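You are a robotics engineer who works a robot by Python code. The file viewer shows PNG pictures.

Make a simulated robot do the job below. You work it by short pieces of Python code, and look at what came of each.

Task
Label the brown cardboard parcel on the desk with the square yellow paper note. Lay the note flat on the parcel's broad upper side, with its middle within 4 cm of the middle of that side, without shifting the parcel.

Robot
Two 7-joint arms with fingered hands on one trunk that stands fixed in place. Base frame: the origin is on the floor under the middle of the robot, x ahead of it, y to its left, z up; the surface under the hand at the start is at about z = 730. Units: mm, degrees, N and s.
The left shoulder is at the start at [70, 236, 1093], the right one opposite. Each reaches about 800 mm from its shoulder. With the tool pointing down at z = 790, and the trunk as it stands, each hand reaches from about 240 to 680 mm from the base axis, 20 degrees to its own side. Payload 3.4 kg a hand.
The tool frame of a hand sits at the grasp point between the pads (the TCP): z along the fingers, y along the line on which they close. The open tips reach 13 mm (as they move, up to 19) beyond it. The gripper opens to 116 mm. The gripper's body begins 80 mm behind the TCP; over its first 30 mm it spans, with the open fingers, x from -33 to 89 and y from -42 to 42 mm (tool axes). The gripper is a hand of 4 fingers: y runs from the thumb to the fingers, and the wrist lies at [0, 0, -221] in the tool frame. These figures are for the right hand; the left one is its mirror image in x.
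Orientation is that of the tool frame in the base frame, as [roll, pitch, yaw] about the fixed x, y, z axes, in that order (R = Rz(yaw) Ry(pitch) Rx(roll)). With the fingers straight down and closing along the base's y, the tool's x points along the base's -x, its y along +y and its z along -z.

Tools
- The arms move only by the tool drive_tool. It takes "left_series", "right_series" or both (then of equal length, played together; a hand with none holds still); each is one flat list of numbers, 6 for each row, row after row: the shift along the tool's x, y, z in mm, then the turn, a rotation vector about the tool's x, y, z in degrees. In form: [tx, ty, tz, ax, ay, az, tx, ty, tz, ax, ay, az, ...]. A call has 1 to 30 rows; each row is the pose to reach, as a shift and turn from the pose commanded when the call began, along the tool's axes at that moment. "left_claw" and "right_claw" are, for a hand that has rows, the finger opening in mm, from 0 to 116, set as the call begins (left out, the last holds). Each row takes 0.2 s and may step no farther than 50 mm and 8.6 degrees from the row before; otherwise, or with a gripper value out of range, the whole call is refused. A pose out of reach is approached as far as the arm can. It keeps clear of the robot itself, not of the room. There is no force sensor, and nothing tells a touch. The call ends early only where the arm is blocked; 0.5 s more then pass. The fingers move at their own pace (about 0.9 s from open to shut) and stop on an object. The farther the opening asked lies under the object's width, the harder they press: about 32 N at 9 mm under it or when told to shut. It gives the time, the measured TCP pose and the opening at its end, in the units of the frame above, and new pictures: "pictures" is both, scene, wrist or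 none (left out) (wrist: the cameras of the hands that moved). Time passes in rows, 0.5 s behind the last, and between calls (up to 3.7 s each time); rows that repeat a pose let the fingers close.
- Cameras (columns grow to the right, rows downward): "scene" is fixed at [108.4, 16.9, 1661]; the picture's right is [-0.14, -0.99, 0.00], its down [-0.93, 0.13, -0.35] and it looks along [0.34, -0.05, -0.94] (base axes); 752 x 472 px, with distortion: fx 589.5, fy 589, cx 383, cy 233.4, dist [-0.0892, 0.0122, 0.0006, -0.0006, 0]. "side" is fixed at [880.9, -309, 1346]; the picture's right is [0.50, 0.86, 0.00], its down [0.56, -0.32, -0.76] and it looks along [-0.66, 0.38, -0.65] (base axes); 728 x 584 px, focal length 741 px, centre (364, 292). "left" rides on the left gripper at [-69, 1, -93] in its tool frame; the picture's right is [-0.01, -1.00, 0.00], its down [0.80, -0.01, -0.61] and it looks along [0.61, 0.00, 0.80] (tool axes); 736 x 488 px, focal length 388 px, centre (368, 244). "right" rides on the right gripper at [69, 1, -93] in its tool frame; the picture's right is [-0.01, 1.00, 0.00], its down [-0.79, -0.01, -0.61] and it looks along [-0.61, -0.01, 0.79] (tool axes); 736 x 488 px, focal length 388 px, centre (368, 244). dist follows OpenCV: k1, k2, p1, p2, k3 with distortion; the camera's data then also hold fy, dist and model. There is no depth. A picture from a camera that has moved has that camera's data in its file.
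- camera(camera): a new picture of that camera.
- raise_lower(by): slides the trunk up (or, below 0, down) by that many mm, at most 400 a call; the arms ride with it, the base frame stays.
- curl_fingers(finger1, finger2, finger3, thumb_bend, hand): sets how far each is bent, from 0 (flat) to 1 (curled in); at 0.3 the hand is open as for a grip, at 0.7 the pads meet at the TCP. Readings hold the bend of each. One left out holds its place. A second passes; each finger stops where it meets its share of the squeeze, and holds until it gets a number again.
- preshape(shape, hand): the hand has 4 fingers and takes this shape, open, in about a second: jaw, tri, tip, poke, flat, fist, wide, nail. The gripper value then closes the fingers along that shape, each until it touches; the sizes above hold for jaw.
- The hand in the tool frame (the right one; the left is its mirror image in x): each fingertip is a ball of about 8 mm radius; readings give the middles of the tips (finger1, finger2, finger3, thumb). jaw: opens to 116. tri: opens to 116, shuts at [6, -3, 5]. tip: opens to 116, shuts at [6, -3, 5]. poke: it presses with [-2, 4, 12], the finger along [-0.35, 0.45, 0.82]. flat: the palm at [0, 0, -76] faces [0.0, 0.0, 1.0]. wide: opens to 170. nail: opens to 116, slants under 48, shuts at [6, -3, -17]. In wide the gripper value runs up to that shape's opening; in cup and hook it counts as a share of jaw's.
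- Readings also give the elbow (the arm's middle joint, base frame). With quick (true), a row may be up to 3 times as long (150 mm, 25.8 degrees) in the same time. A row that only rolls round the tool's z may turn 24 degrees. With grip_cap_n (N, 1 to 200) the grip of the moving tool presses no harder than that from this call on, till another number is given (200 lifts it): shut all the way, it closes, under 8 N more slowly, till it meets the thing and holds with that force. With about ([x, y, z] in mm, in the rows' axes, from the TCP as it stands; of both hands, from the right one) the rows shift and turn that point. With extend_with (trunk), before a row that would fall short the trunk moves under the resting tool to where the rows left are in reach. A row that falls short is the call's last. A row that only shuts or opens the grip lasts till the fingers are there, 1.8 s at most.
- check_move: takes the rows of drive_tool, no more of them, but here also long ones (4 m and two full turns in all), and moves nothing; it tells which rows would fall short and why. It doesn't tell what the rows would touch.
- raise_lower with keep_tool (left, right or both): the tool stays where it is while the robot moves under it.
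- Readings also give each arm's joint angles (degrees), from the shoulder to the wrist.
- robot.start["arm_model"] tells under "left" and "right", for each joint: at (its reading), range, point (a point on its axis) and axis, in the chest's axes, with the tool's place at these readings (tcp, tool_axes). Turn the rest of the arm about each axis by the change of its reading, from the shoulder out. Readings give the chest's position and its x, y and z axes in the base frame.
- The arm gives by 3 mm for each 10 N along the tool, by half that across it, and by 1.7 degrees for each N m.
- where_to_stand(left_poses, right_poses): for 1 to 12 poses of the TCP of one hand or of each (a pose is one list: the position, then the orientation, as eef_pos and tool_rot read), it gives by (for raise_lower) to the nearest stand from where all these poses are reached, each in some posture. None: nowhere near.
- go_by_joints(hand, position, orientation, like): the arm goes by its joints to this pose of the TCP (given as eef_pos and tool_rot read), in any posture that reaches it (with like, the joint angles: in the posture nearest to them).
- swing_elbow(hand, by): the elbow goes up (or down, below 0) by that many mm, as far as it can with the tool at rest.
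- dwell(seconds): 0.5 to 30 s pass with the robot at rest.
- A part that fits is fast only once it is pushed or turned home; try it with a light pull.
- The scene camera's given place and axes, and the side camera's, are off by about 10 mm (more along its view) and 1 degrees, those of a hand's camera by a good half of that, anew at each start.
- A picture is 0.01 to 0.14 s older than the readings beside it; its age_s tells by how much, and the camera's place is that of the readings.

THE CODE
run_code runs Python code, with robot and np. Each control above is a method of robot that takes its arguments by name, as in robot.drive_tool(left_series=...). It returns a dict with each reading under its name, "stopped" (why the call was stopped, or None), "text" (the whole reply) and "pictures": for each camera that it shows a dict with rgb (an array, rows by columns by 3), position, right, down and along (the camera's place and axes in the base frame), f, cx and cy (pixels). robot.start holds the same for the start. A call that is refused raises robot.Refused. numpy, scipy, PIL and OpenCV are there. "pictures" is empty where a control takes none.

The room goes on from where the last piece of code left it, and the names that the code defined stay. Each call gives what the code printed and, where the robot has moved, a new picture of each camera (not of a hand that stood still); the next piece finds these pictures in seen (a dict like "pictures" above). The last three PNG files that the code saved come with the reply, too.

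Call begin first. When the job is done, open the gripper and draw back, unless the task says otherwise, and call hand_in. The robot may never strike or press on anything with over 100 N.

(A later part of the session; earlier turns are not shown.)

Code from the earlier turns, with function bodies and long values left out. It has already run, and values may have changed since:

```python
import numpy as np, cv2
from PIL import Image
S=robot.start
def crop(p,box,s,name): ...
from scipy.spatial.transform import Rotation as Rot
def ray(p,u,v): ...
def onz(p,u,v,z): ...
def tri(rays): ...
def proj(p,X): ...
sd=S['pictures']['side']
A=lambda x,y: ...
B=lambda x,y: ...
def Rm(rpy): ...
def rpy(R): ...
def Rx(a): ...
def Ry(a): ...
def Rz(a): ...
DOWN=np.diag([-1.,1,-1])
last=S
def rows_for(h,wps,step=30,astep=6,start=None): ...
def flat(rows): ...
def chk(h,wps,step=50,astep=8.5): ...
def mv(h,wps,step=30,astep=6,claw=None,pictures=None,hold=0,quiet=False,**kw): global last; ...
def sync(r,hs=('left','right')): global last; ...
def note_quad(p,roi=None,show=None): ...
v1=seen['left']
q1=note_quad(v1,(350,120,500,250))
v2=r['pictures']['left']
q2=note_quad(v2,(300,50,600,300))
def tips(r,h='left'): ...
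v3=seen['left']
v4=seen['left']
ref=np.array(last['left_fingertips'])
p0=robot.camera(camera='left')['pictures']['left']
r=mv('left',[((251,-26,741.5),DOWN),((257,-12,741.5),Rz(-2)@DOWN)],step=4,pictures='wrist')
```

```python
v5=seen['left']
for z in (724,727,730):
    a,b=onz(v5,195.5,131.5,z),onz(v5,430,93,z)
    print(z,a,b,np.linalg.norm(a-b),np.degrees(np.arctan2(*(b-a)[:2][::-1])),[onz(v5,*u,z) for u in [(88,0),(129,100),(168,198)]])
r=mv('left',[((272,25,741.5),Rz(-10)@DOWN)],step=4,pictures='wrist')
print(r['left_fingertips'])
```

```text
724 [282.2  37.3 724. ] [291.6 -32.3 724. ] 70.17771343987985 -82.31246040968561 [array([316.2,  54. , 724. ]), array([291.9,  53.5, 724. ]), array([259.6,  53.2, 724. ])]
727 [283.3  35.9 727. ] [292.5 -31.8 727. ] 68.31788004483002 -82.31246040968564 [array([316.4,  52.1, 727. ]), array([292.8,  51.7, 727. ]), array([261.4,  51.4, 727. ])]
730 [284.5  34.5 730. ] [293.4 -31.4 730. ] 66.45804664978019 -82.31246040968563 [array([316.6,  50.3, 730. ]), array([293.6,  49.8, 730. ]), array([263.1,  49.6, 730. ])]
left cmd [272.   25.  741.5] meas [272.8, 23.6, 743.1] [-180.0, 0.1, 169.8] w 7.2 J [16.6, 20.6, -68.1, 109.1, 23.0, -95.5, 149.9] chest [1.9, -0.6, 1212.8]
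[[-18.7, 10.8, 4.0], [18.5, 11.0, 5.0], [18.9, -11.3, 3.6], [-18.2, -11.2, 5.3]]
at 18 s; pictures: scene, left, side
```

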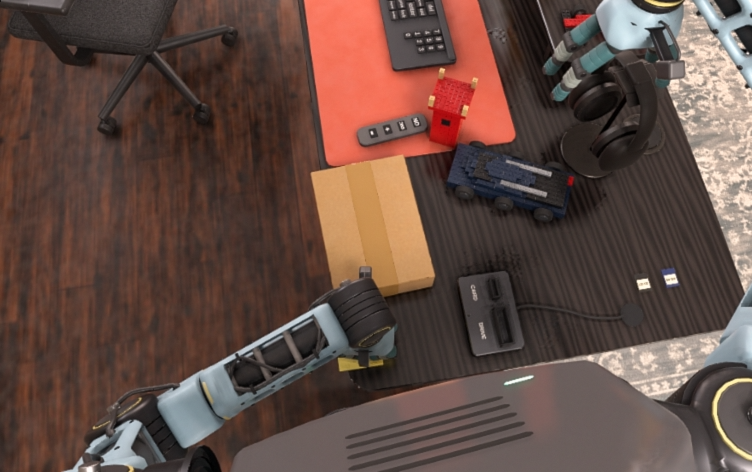

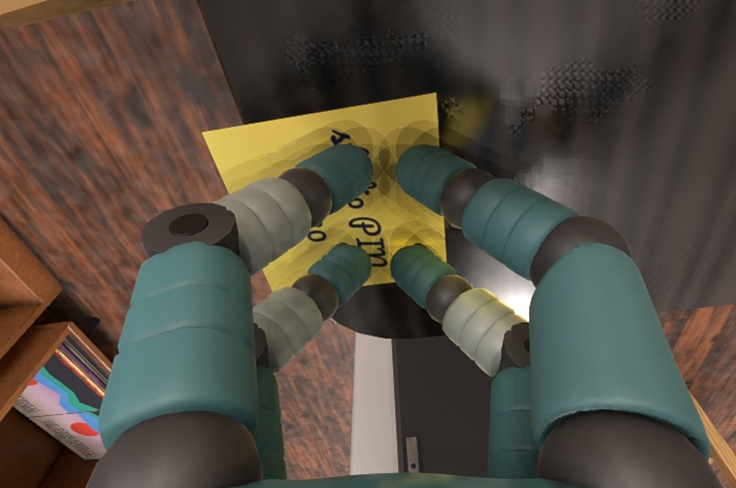

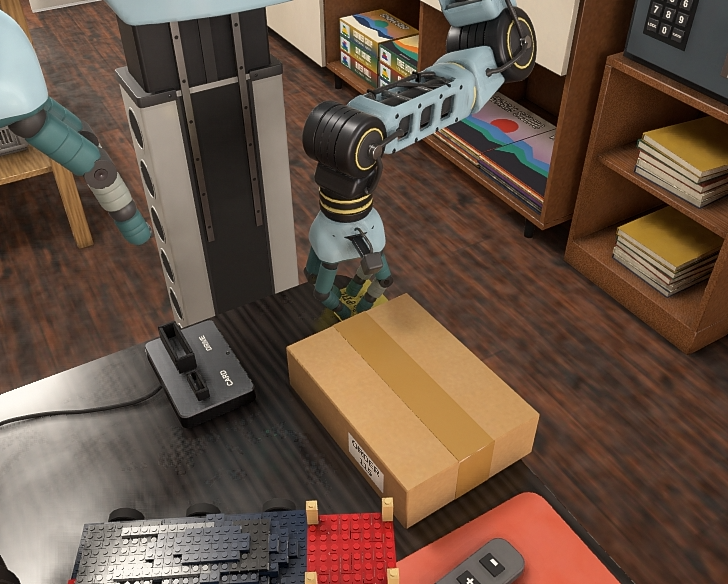

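```python
v6=seen['left']
for z in (724,):
    a,b=onz(v6,202,132,z),onz(v6,436.5,93,z)
    print(z,a,b,np.linalg.norm(a-b),np.degrees(np.arctan2(*(b-a)[:2][::-1])),[onz(v6,*u,z) for u in [(197,0),(222,65),(244,123)]])
crop(v6,(150,0,500,350),3,'a.png')
```

```text
724 [304.6  68.5 724. ] [304.1  -1.9 724. ] 70.37053573356593 -90.39475627333083 [array([336.7,  55.4, 724. ]), array([321.4,  55.1, 724. ]), array([305.1,  55. , 724. ])]
at 18 s; pictures: a.png
```

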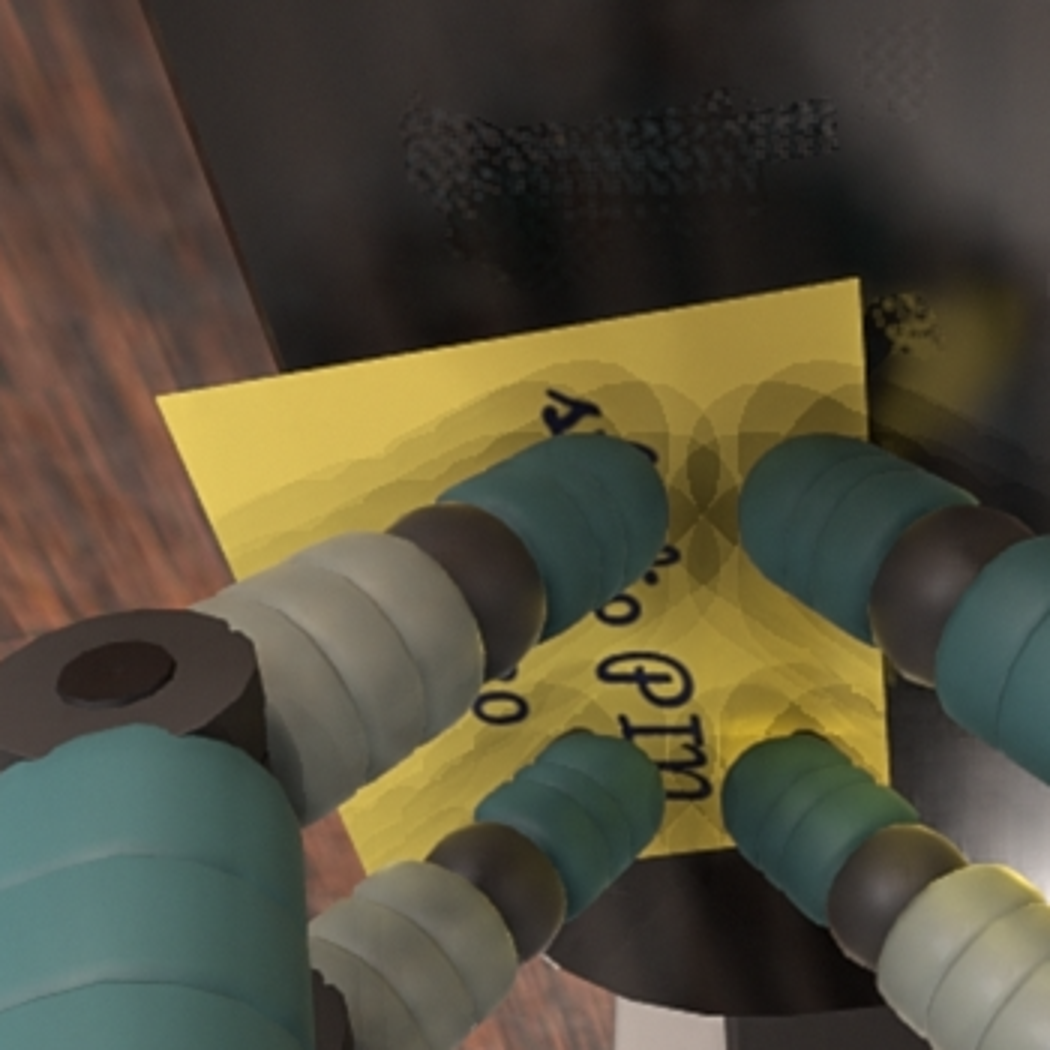

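```python
r=mv('left',[((280,38.5,741.5),Rz(-10)@DOWN)],step=3,pictures='wrist')
v7=r['pictures']['left']
crop(v7,(150,0,500,350),3,'a.png')
```

```text
left cmd [280.   38.5 741.5] meas [279.9, 36.3, 743.9] [-180.0, 0.1, 169.8] w 6.7 J [16.7, 22.7, -66.6, 109.9, 24.2, -94.9, 148.4] chest [2.0, -0.5, 1212.8]
at 19 s; pictures: scene, left, side, a.png
```

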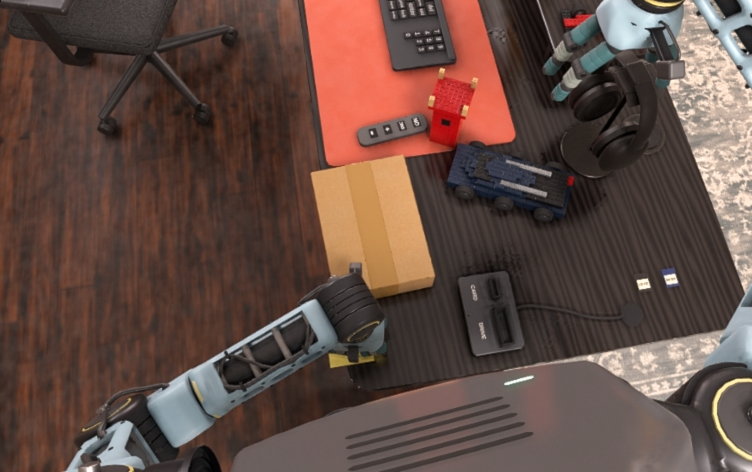

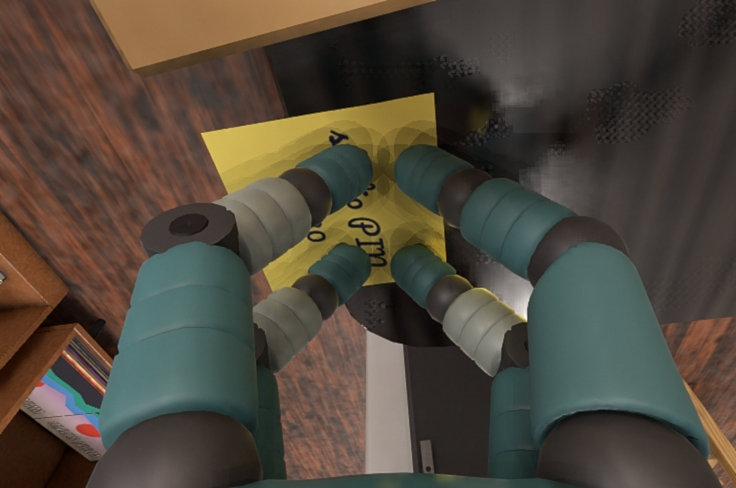

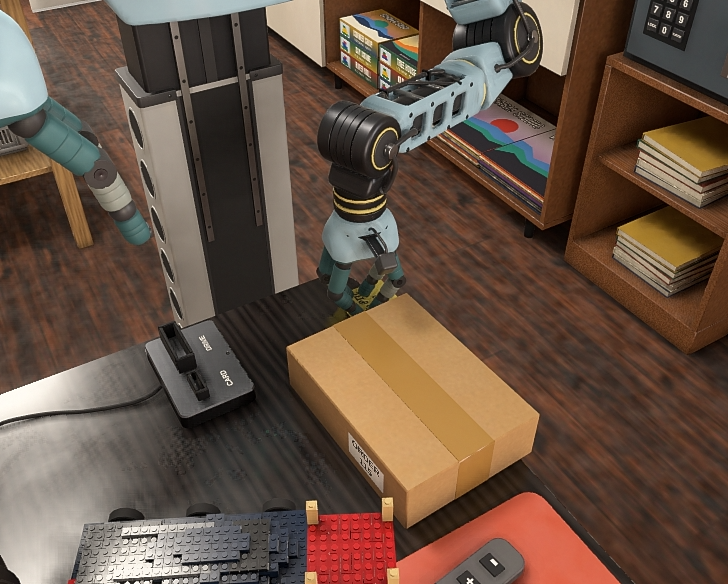

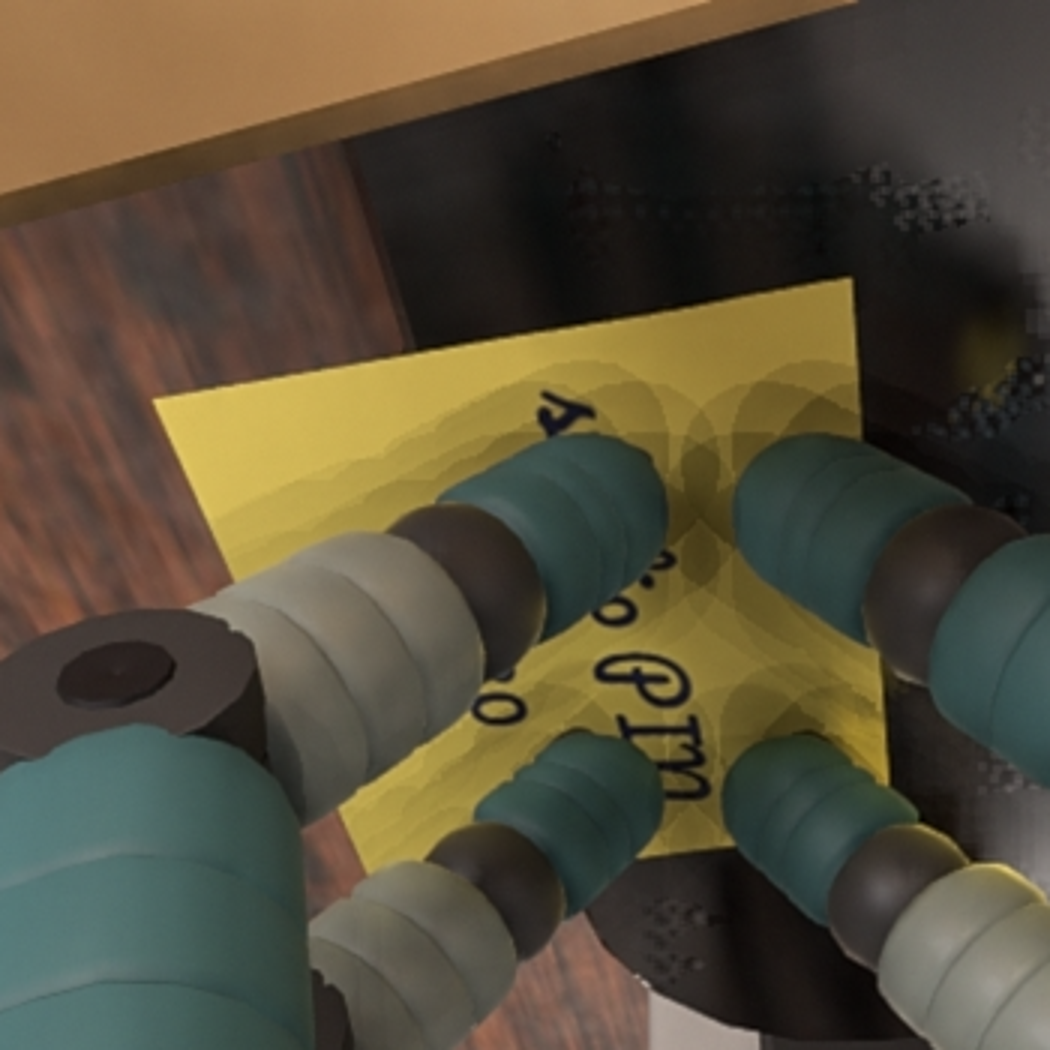

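```python
a,b=onz(v7,201,133,724),onz(v7,434,92.5,724); print(a,b,onz(v7,288,116,724))
r=mv('left',[((280,38,750),Rz(-10)@DOWN)],step=1.5,pictures='wrist')
Image.fromarray(r['pictures']['left']['rgb']).save('a.png')
r=mv('left',[((280,38,780),Rz(-10)@DOWN),((290,55,830),DOWN)],step=10)
r=mv('left',[((290,55,830),DOWN)],claw=70,hold=3)
```

```text
[312.8  82.3 724. ] [312.8  12.5 724. ] [313.3  55.  724. ]
left cmd [280.  38. 750.] meas [280.1, 38.1, 750.7] [-180.0, 0.2, 169.8] w 6.3 J [16.8, 22.9, -66.3, 111.2, 24.4, -96.1, 148.6] chest [2.3, -0.3, 1212.8]
left cmd [290.  55. 830.] meas [288.5, 55.0, 831.6] [-179.8, 0.3, 179.8] w 6.3 J [17.9, 23.6, -57.9, 124.0, 29.5, -110.4, 157.8] chest [2.3, -0.2, 1212.3]
left cmd [290.  55. 830.] meas [288.6, 54.8, 831.4] [-179.9, 0.3, 179.7] w 70.3 J [17.9, 23.5, -57.9, 123.8, 29.4, -110.4, 157.7] chest [2.3, -0.3, 1212.3]
at 25 s; pictures: scene, left, side, a.png
```

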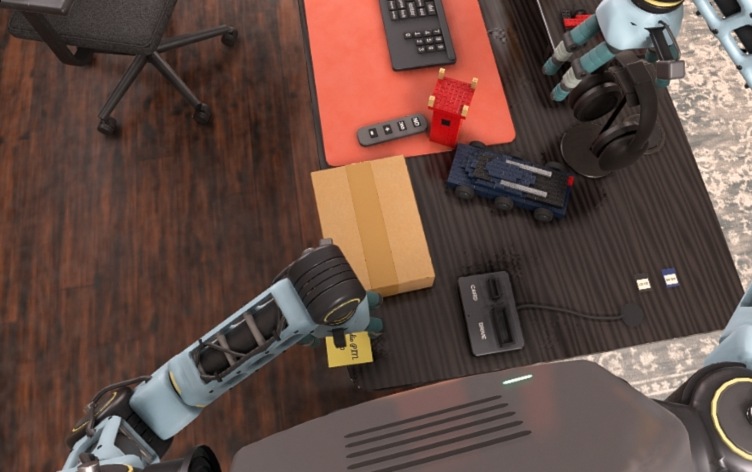

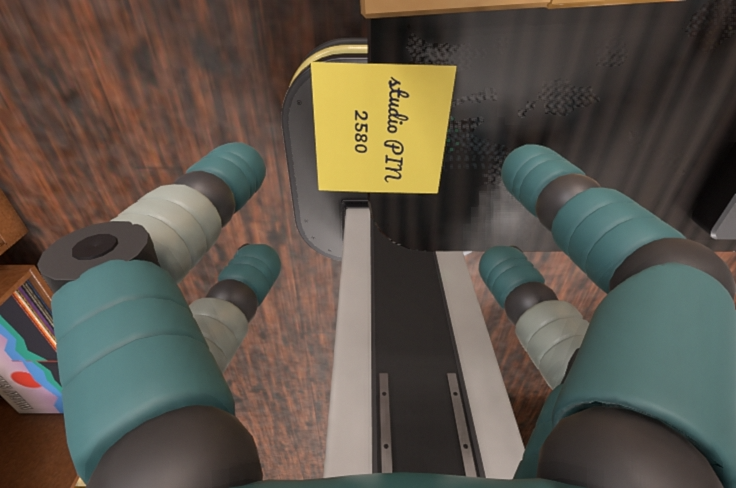

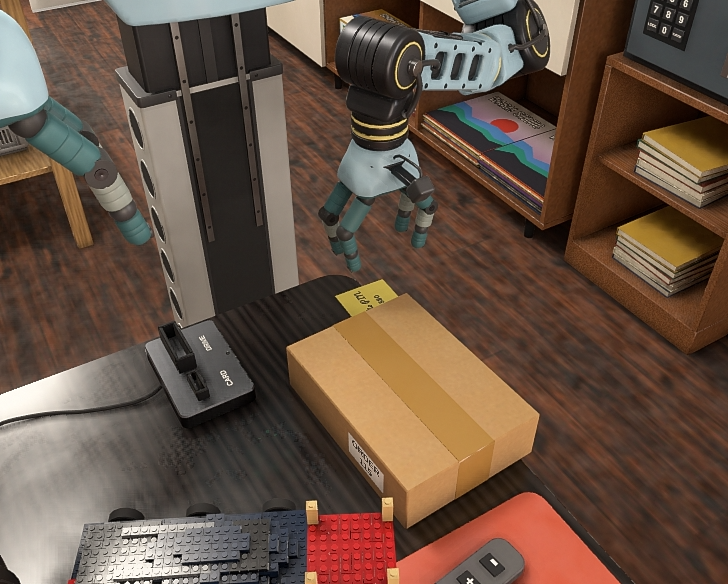

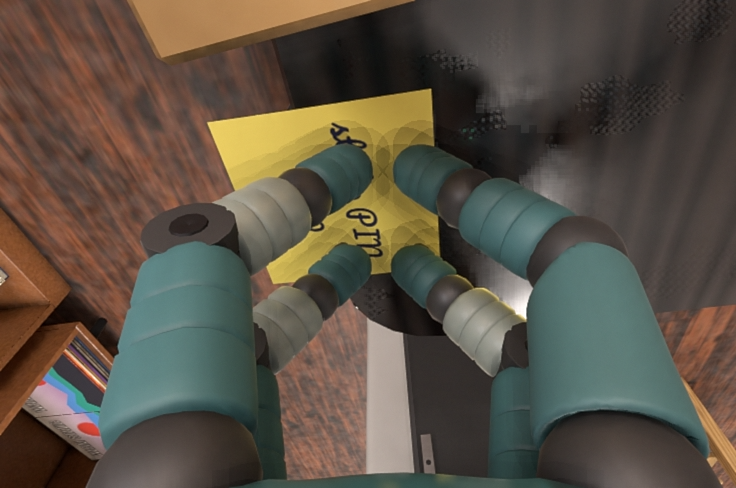

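```python
from scipy.optimize import least_squares
v8=seen['left']; q8=note_quad(v8,(300,55,470,200)); print(q8)
ZD=731.5
def corr(p,x):
    B=np.array([p['right'],p['down'],p['along']]).T
    B2=B@Rot.from_rotvec(np.radians(x[3:6])).as_matrix()
    q=dict(p); q['position']=p['position']+B@x[:3]; q['right'],q['down'],q['along']=B2.T
    return q
al=np.array([.6071,0,.7946]);rt=np.array([-.0093,-1,0.0017]);dn=np.cross(al,rt)
# nominal camera in the tool frame, from the start reading
R0=Rm(S['left_tool_rot']);pl=S['pictures']['left']
camT=dict(position=R0.T@(pl['position']-S['left_eef_pos']),right=R0.T@pl['right'],down=R0.T@pl['down'],along=R0.T@pl['along'],f=388.2,cx=368,cy=244)
print(camT)
tipobs=[((-19,11.3,4.7),(346,171)),((-19,-11.3,4.7),(421,171)),((19,11.3,4.7),(348.6,267.3)),((19,-11.3,4.7),(413,268))]
obs=[(v1,i,q1[i]) for i in range(4)]+[(v2,i,q2[i]) for i in range(4)]+[(v3,3,(218,111)),(v3,0,(412,77)),(v3,1,(427,240)),(v4,3,(194.5,131.5)),(v4,0,(423,93))]
def sq(cx,cy,a,s):
    return [np.array([cx,cy,ZD])+Rz(a)@np.array([i*s/2,j*s/2,0]) for i,j in [(1,-1),(-1,-1),(-1,1),(1,1)]]
o8=sorted(q8.tolist(),key=lambda u:np.arctan2(u[1]-q8[:,1].mean(),u[0]-q8[:,0].mean())); o8=o8[1:]+o8[:1]
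def res(x):
    C=sq(*x[6:10]);C2=sq(*x[10:13],x[9]);e=[]
    for p,i,u in obs: e+=list((proj(corr(p,x),C[i])-u)/1.5)
    for i in range(4): e+=list((proj(corr(v8,x),C2[i])-o8[i])/1.5)
    for X,u in tipobs: e+=list((proj(corr(camT,x),X)-u)/3)
    return np.array(e+list(x[:3]/6)+list(x[3:6]/.7))
f=least_squares(res,[0,0,0,0,0,0,250,-12,10,70,278,50,0]); XC=f.x[:6]; print(f.x,np.abs(f.fun).max())
c8=corr(v8,XC)
print([onz(c8,*u,ZD) for u in o8]); print('edge',[onz(c8,*u,ZD) for u in [(367.5,30),(368,60),(370,200)]])
SIDE=Rx(-90)@DOWN
chk('left',[((285,170,850),DOWN),((280,170,800),SIDE),((280,130,732),SIDE),((280,78,732),SIDE)])
```

```text
[[308.5  60.8]
 [456.8  65. ]
 [437.6 193.8]
 [317.7 191. ]]
{'position': array([-68.3,  -2.9, -92.4]), 'right': array([-0., -1.,  0.]), 'down': array([ 0.8, -0. , -0.6]), 'along': array([ 0.6, -0. ,  0.8]), 'f': 388.2, 'cx': 368, 'cy': 244}
[ -6.5   2.  -10.7  -0.2  -0.7   0.2 250.1  -6.7   9.4  71.6 282.8  55.9
  -1.6] 1.7895454382163383
[array([317.4,  19.1, 731.5]), array([246. ,  21.1, 731.5]), array([248.3,  92.4, 731.5]), array([319.7,  90.8, 731.5])]
edge [array([332.7,  62.3, 731.5]), array([319.9,  62.1, 731.5]), array([241.9,  61.4, 731.5])]
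every row is in reach
left fingertips at the last pose, as now bent (base frame): [[300.0, 72.0, 690.0], [262.0, 72.0, 690.0], [262.0, 72.0, 776.0], [300.0, 72.0, 776.0]]
at 25 s; pictures: scene, side
```

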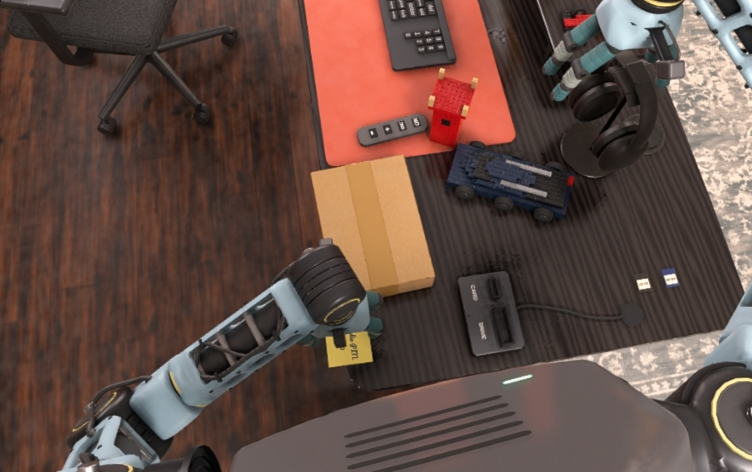

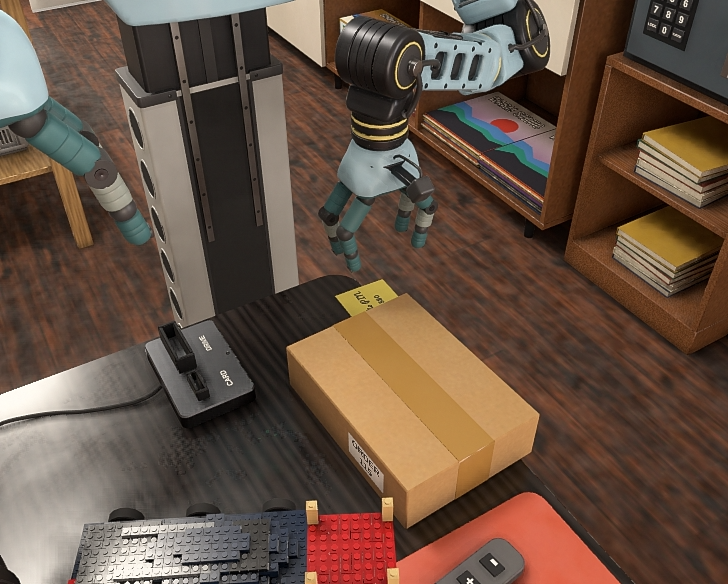

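```python
for u in [(566,250),(690,352),(527,237),(345,85)]: print('shelf foot',onz(sd,*u,0))
R=Rm(last['left_tool_rot']);print(R.T@(v8['position']-last['left_eef_pos']))
r=mv('left',[((285,160,850),DOWN)],claw=30)
r=mv('left',[((283,160,800),SIDE)],astep=5)
print(r['left_elbow'],r['left_fingertips'])
```

```text
shelf foot [-357.3 1114.7    0. ]
shelf foot [ 132.6 1093.5    0. ]
shelf foot [-468.2 1056.1    0. ]
shelf foot [-1696.4  1096.6    -0. ]
[-69.6   0.  -92.3]
left cmd [285. 160. 850.] meas [285.7, 159.8, 851.2] [-179.6, 0.1, 179.7] w 29.7 J [9.8, 45.1, -43.4, 137.3, 40.3, -105.2, 151.6] chest [2.2, -0.2, 1212.8]
left cmd [283. 160. 800.] meas [283.5, 160.0, 801.1] [-90.0, 0.1, -179.9] w 29.7 J [-14.3, 35.5, -15.3, 77.5, 128.1, -85.3, 56.4] chest [2.7, 0.4, 1213.2]
[41.0, 386.2, 987.7] [[-18.2, 23.6, 3.7], [19.4, 21.9, 4.1], [19.2, -22.4, 5.2], [-19.2, -22.5, 4.8]]
at 30 s; pictures: scene, left, side
```

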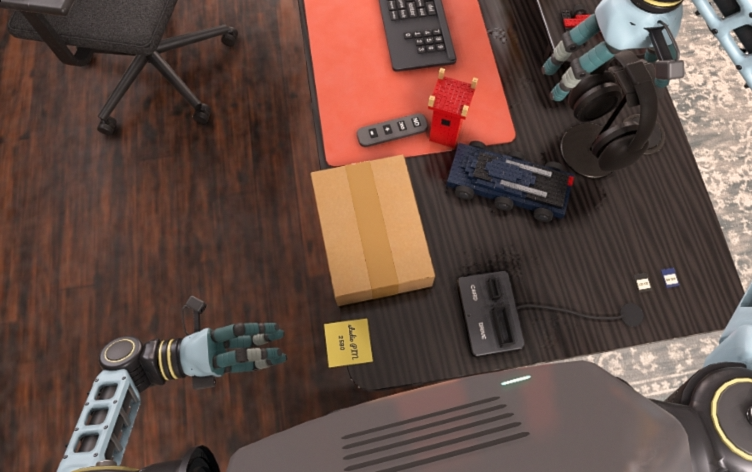

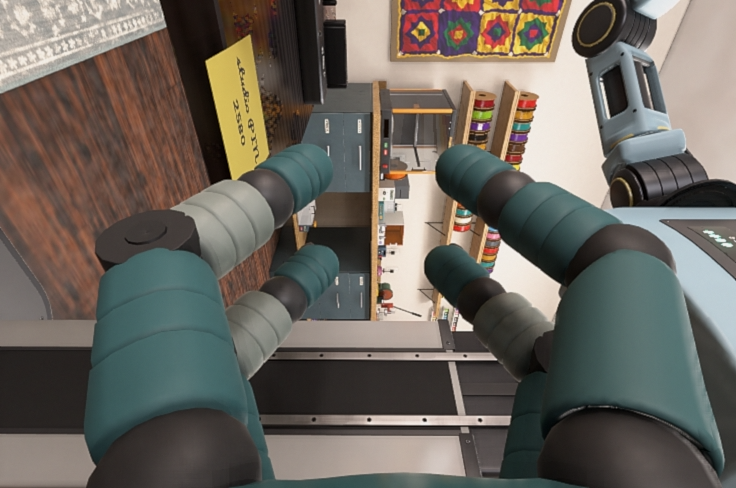

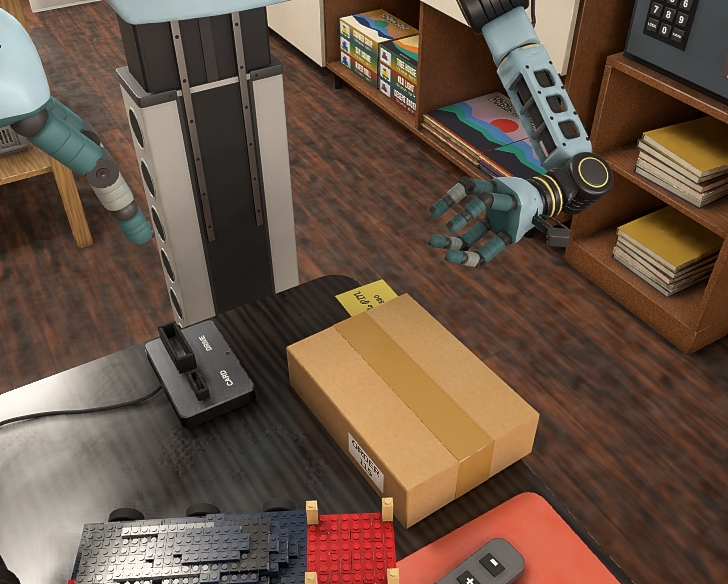

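```python
r=mv('left',[((283,150,731),SIDE),((283,125,731),SIDE)],step=15,pictures='both')
v9=r['pictures']['left']; c9=corr(v9,XC)
def overlay(p,c,pts,name,box=None,s=2):
    im=p['rgb'].copy()
    if box is None: box=(0,0,im.shape[1],im.shape[0])
    im=cv2.resize(im[box[1]:box[3],box[0]:box[2]],None,fx=s,fy=s,interpolation=cv2.INTER_CUBIC)
    for X in pts:
        u=proj(c,X); cv2.circle(im,(int((u[0]-box[0]+.5)*s),int((u[1]-box[1]+.5)*s)),4,(255,0,0),1)
    Image.fromarray(im).save(name)
NOTE=[np.array([317.4,19.1,731.5]),np.array([246,21.1,731.5]),np.array([248.3,92.4,731.5]),np.array([319.7,90.8,731.5])]
overlay(v9,c9,NOTE+[(x,61.8,731.5) for x in (250,280,310,330)]+list(tips(r)),'a.png',(220,0,520,340),3)
```

```text
left cmd [283. 125. 731.] meas [284.4, 125.5, 731.6] [-89.9, 0.1, -179.9] w 29.7 J [-3.9, 24.7, -21.1, 55.3, 122.1, -88.3, 46.0] chest [2.9, -0.0, 1213.2]
at 32 s; pictures: scene, left, side, a.png
```

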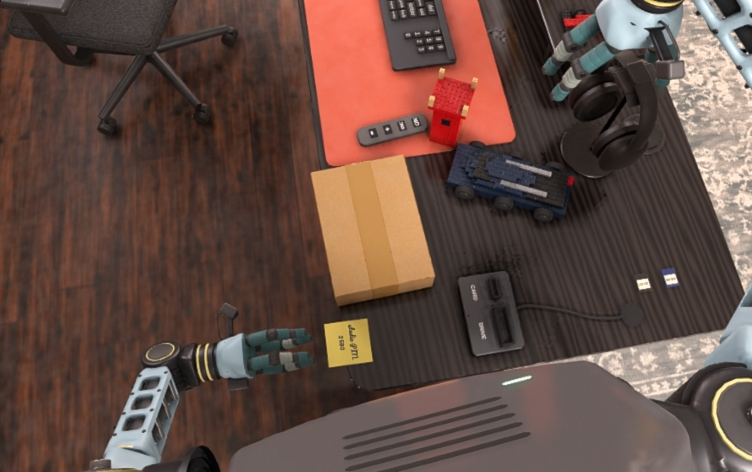

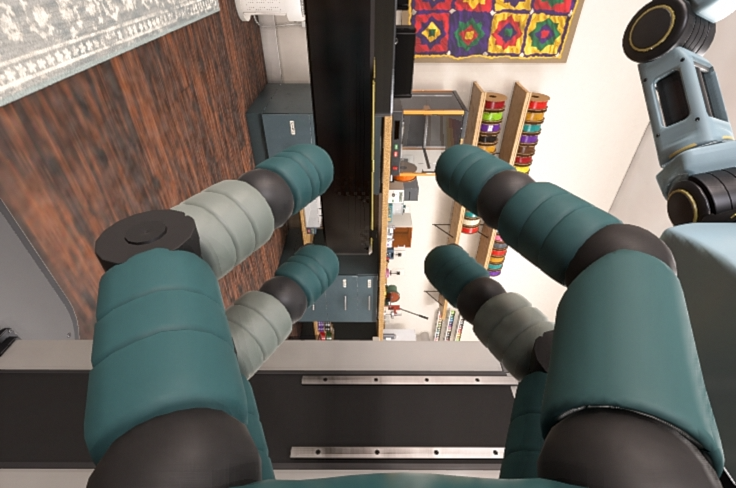

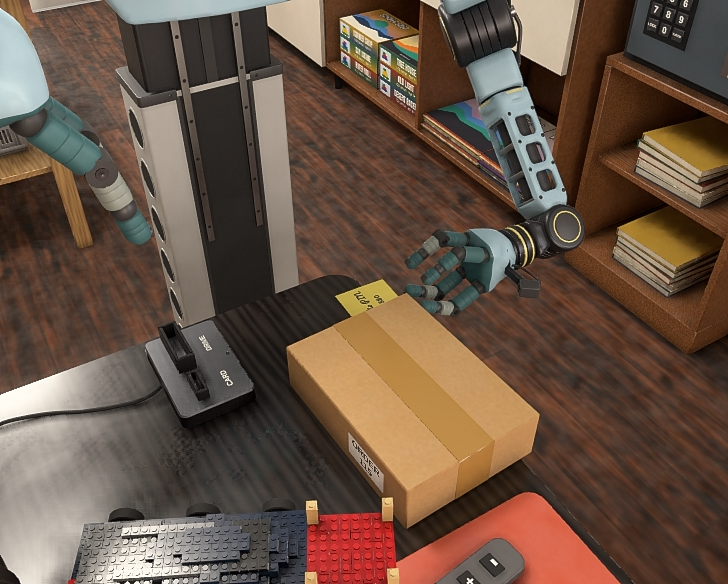

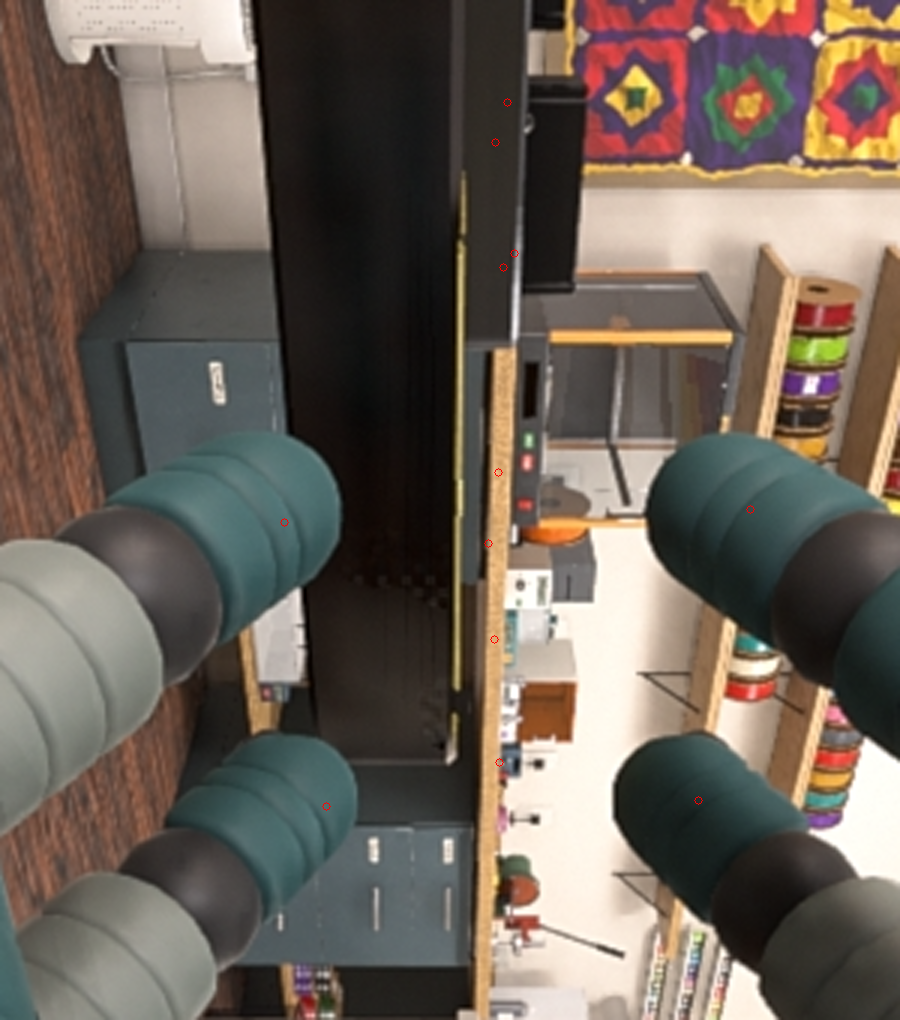

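```python
r=mv('left',[((282,125,728),SIDE),((282,96,728),SIDE)],step=6,pictures='both')
v10=r['pictures']['left']; c10=corr(v10,XC)
overlay(v10,c10,NOTE+[(x,61.8,731.5) for x in (250,280,310,330)]+list(tips(r)),'a.png',(220,0,520,340),3)
crop(r['pictures']['scene'],(270,290,400,400),7,'b.png')
print(tips(r))
```

```text
left cmd [282.  96. 728.] meas [283.0, 95.3, 729.4] [-90.0, 0.1, -179.9] w 29.7 J [-4.3, 22.1, -22.1, 56.8, 120.6, -85.1, 46.6] chest [2.8, -0.0, 1213.2]
[[301.2  91.6 705.8]
 [263.6  91.2 707.5]
 [263.8  90.1 751.8]
 [302.2  90.5 751.9]]
at 34 s; pictures: scene, left, side, a.png, b.png
```

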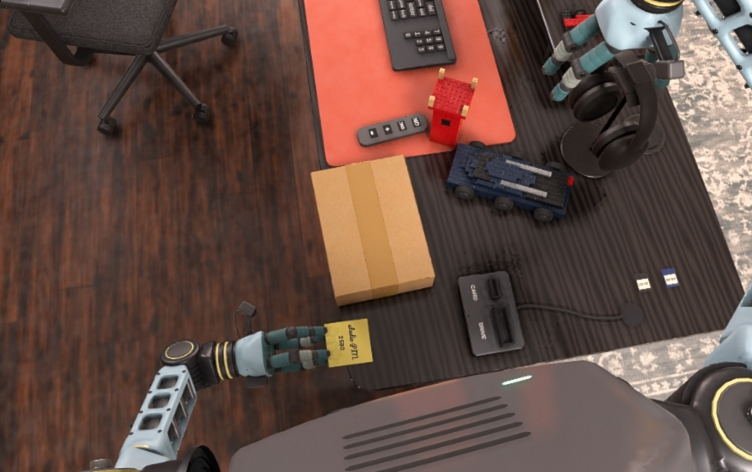

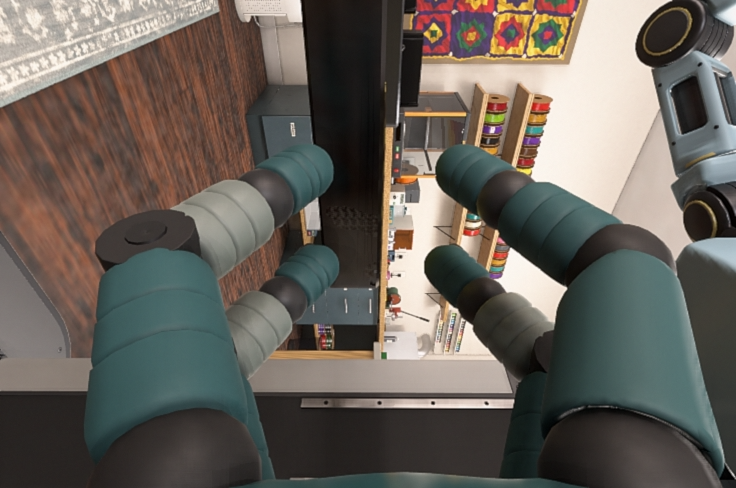

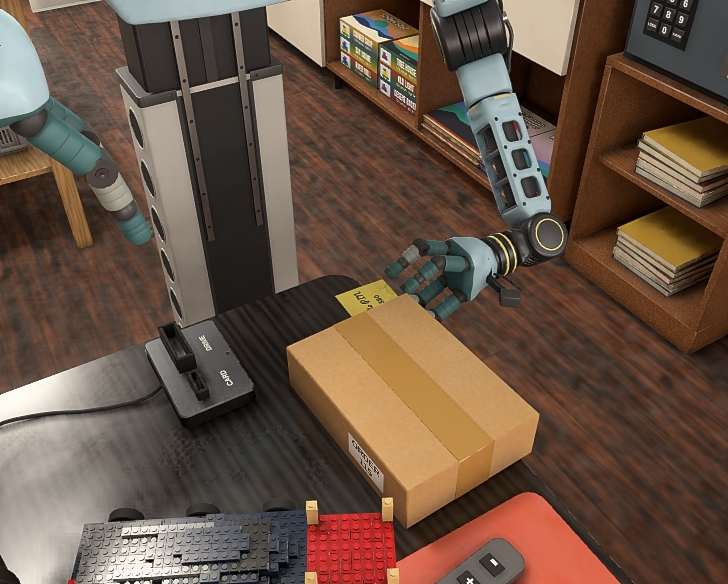

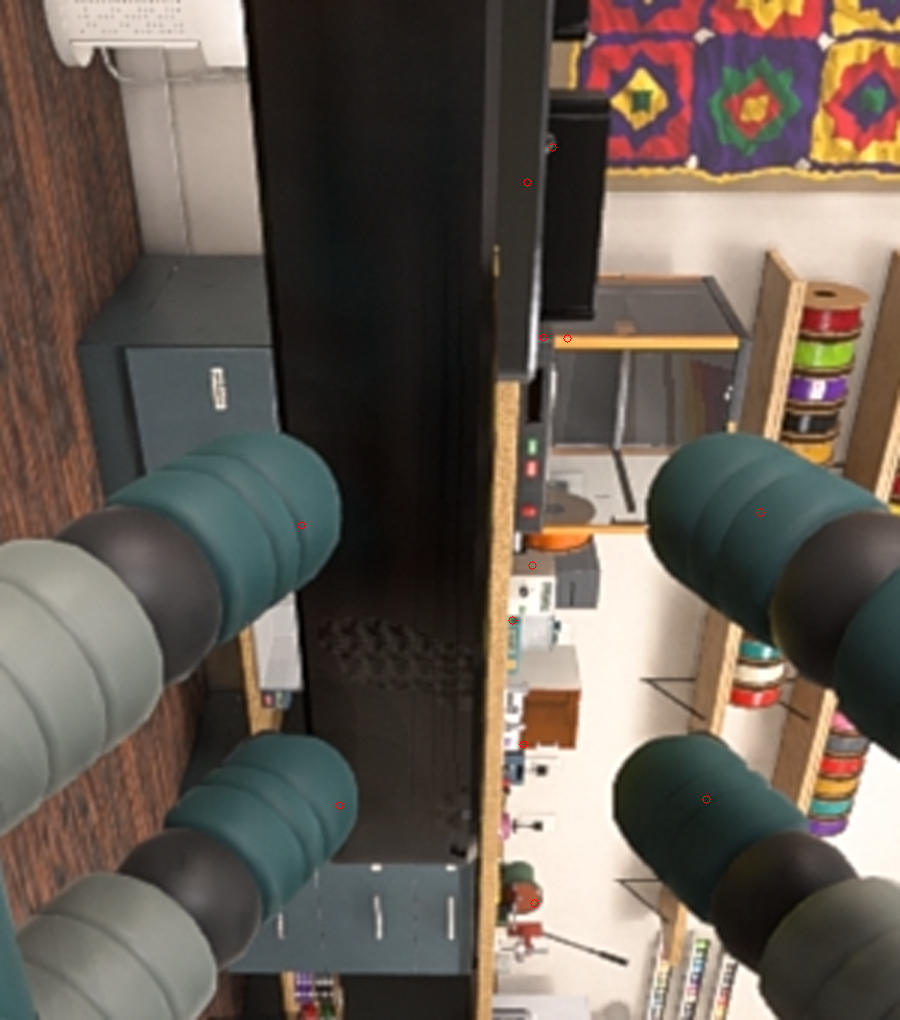

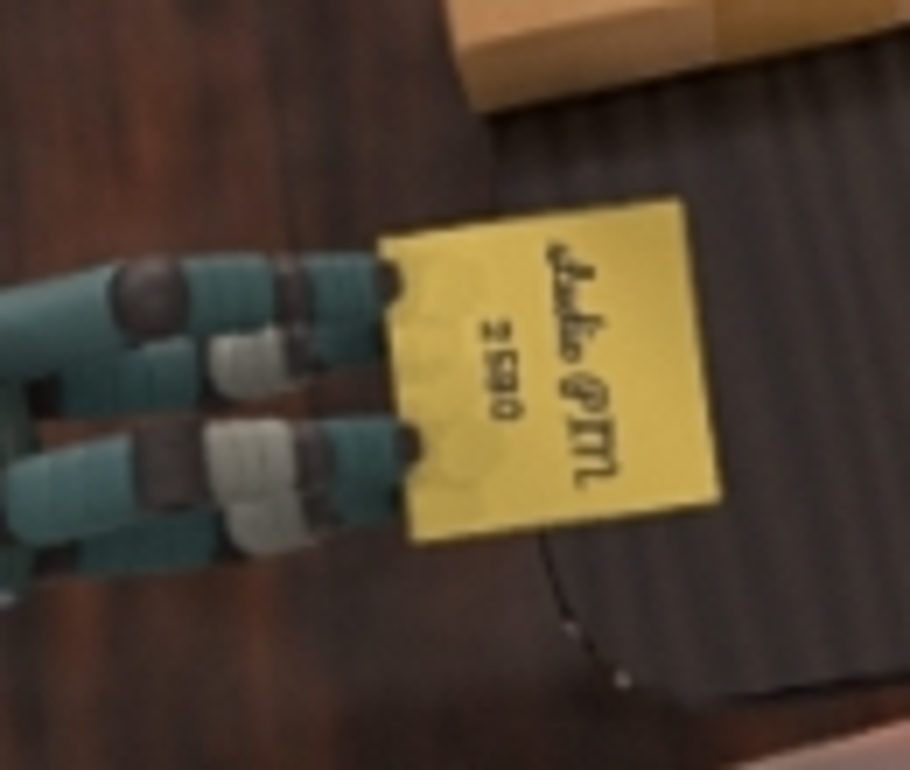

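```python
r=mv('left',[((281.5,80,728),SIDE)],step=4)
r=mv('left',[((281.5,80,728),SIDE)],claw=12,hold=2,grip_cap_n=10,pictures='both')
print(tips(r)); crop(r['pictures']['left'],(220,0,520,340),3,'a.png'); crop(r['pictures']['scene'],(270,290,400,400),7,'b.png')
```

```text
left cmd [281.5  80.  728. ] meas [281.7, 79.8, 728.9] [-89.9, 0.1, -179.9] w 29.7 J [-4.7, 20.8, -22.7, 58.0, 119.8, -83.3, 47.1] chest [2.8, -0.0, 1213.2]
left cmd [281.5  80.  728. ] meas [281.6, 79.9, 729.1] [-90.0, 0.1, -179.9] w 12.7 J [-4.7, 20.8, -22.6, 58.1, 119.8, -83.3, 47.1] chest [2.8, -0.0, 1213.2]
[[300.3  76.2 716.2]
 [262.6  75.9 716.3]
 [263.1  74.4 742.8]
 [300.5  75.9 742.4]]
at 37 s; pictures: scene, left, side, a.png, b.png
```

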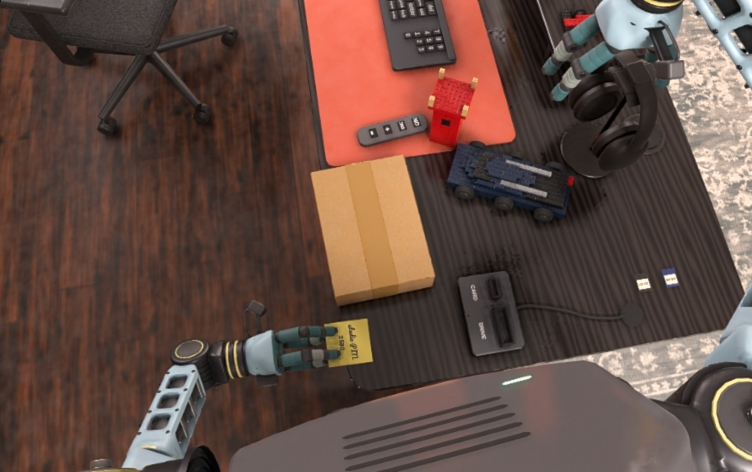

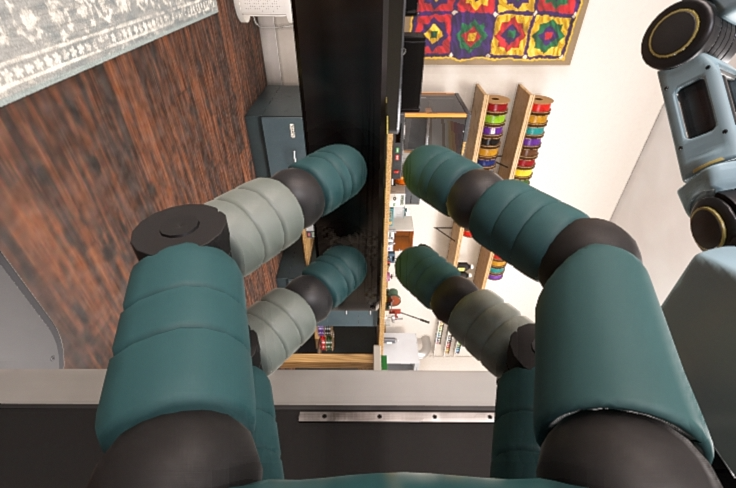

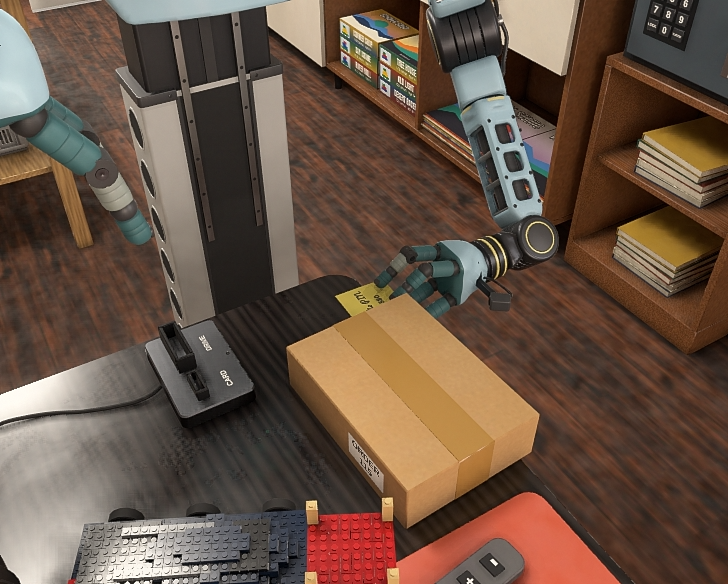

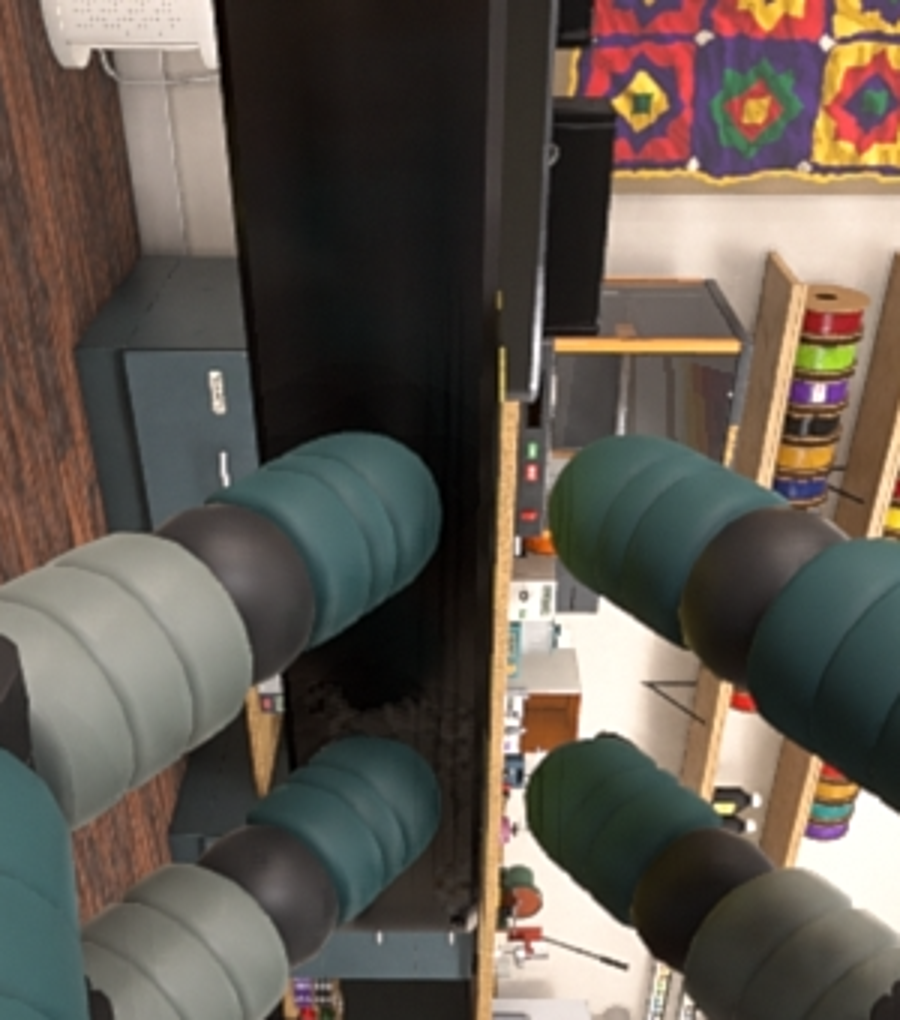

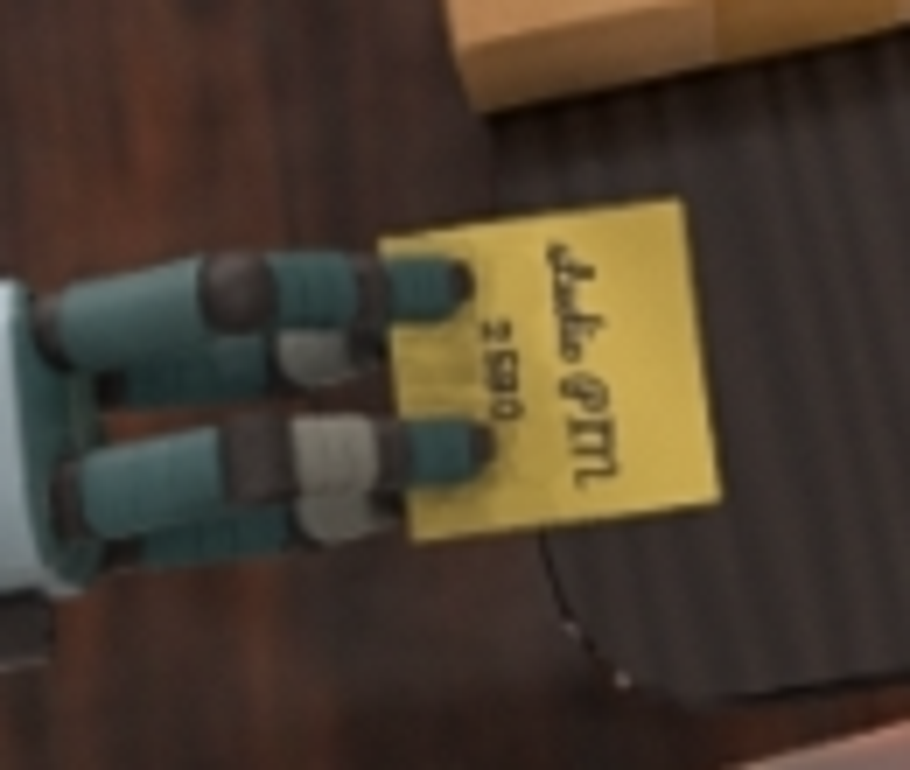

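```python
r=mv('left',[((281.5,78,728.3),SIDE)],step=4)
r=mv('left',[((281.5,78,728.3),SIDE)],claw=0,hold=4,grip_cap_n=10,pictures='both')
print(tips(r)); crop(r['pictures']['left'],(220,0,520,340),3,'a.png'); crop(r['pictures']['scene'],(270,290,400,400),7,'b.png')
r=mv('left',[((281.5,81,740),SIDE)],step=3,pictures='both')
```

```text
left cmd [281.5  78.  728.3] meas [281.6, 77.8, 728.5] [-90.0, 0.1, -179.9] w 12.4 J [-4.7, 20.7, -22.7, 58.3, 119.7, -83.0, 47.3] chest [2.8, -0.0, 1213.2]
left cmd [281.5  78.  728.3] meas [281.6, 77.8, 728.5] [-90.0, 0.1, -179.9] w 0.0 J [-4.8, 20.7, -22.7, 58.3, 119.7, -83.0, 47.3] chest [2.8, -0.0, 1213.2]
[[300.4  71.3 722. ]
 [263.   70.5 721.8]
 [262.8  70.5 736.5]
 [300.8  71.9 736.2]]
left cmd [281.5  81.  740. ] meas [282.4, 80.9, 740.4] [-90.0, 0.1, -179.8] w 0.0 J [-6.8, 22.3, -21.9, 63.2, 120.0, -82.1, 49.6] chest [2.7, 0.1, 1213.2]
at 42 s; pictures: scene, left, side, a.png, b.png
```

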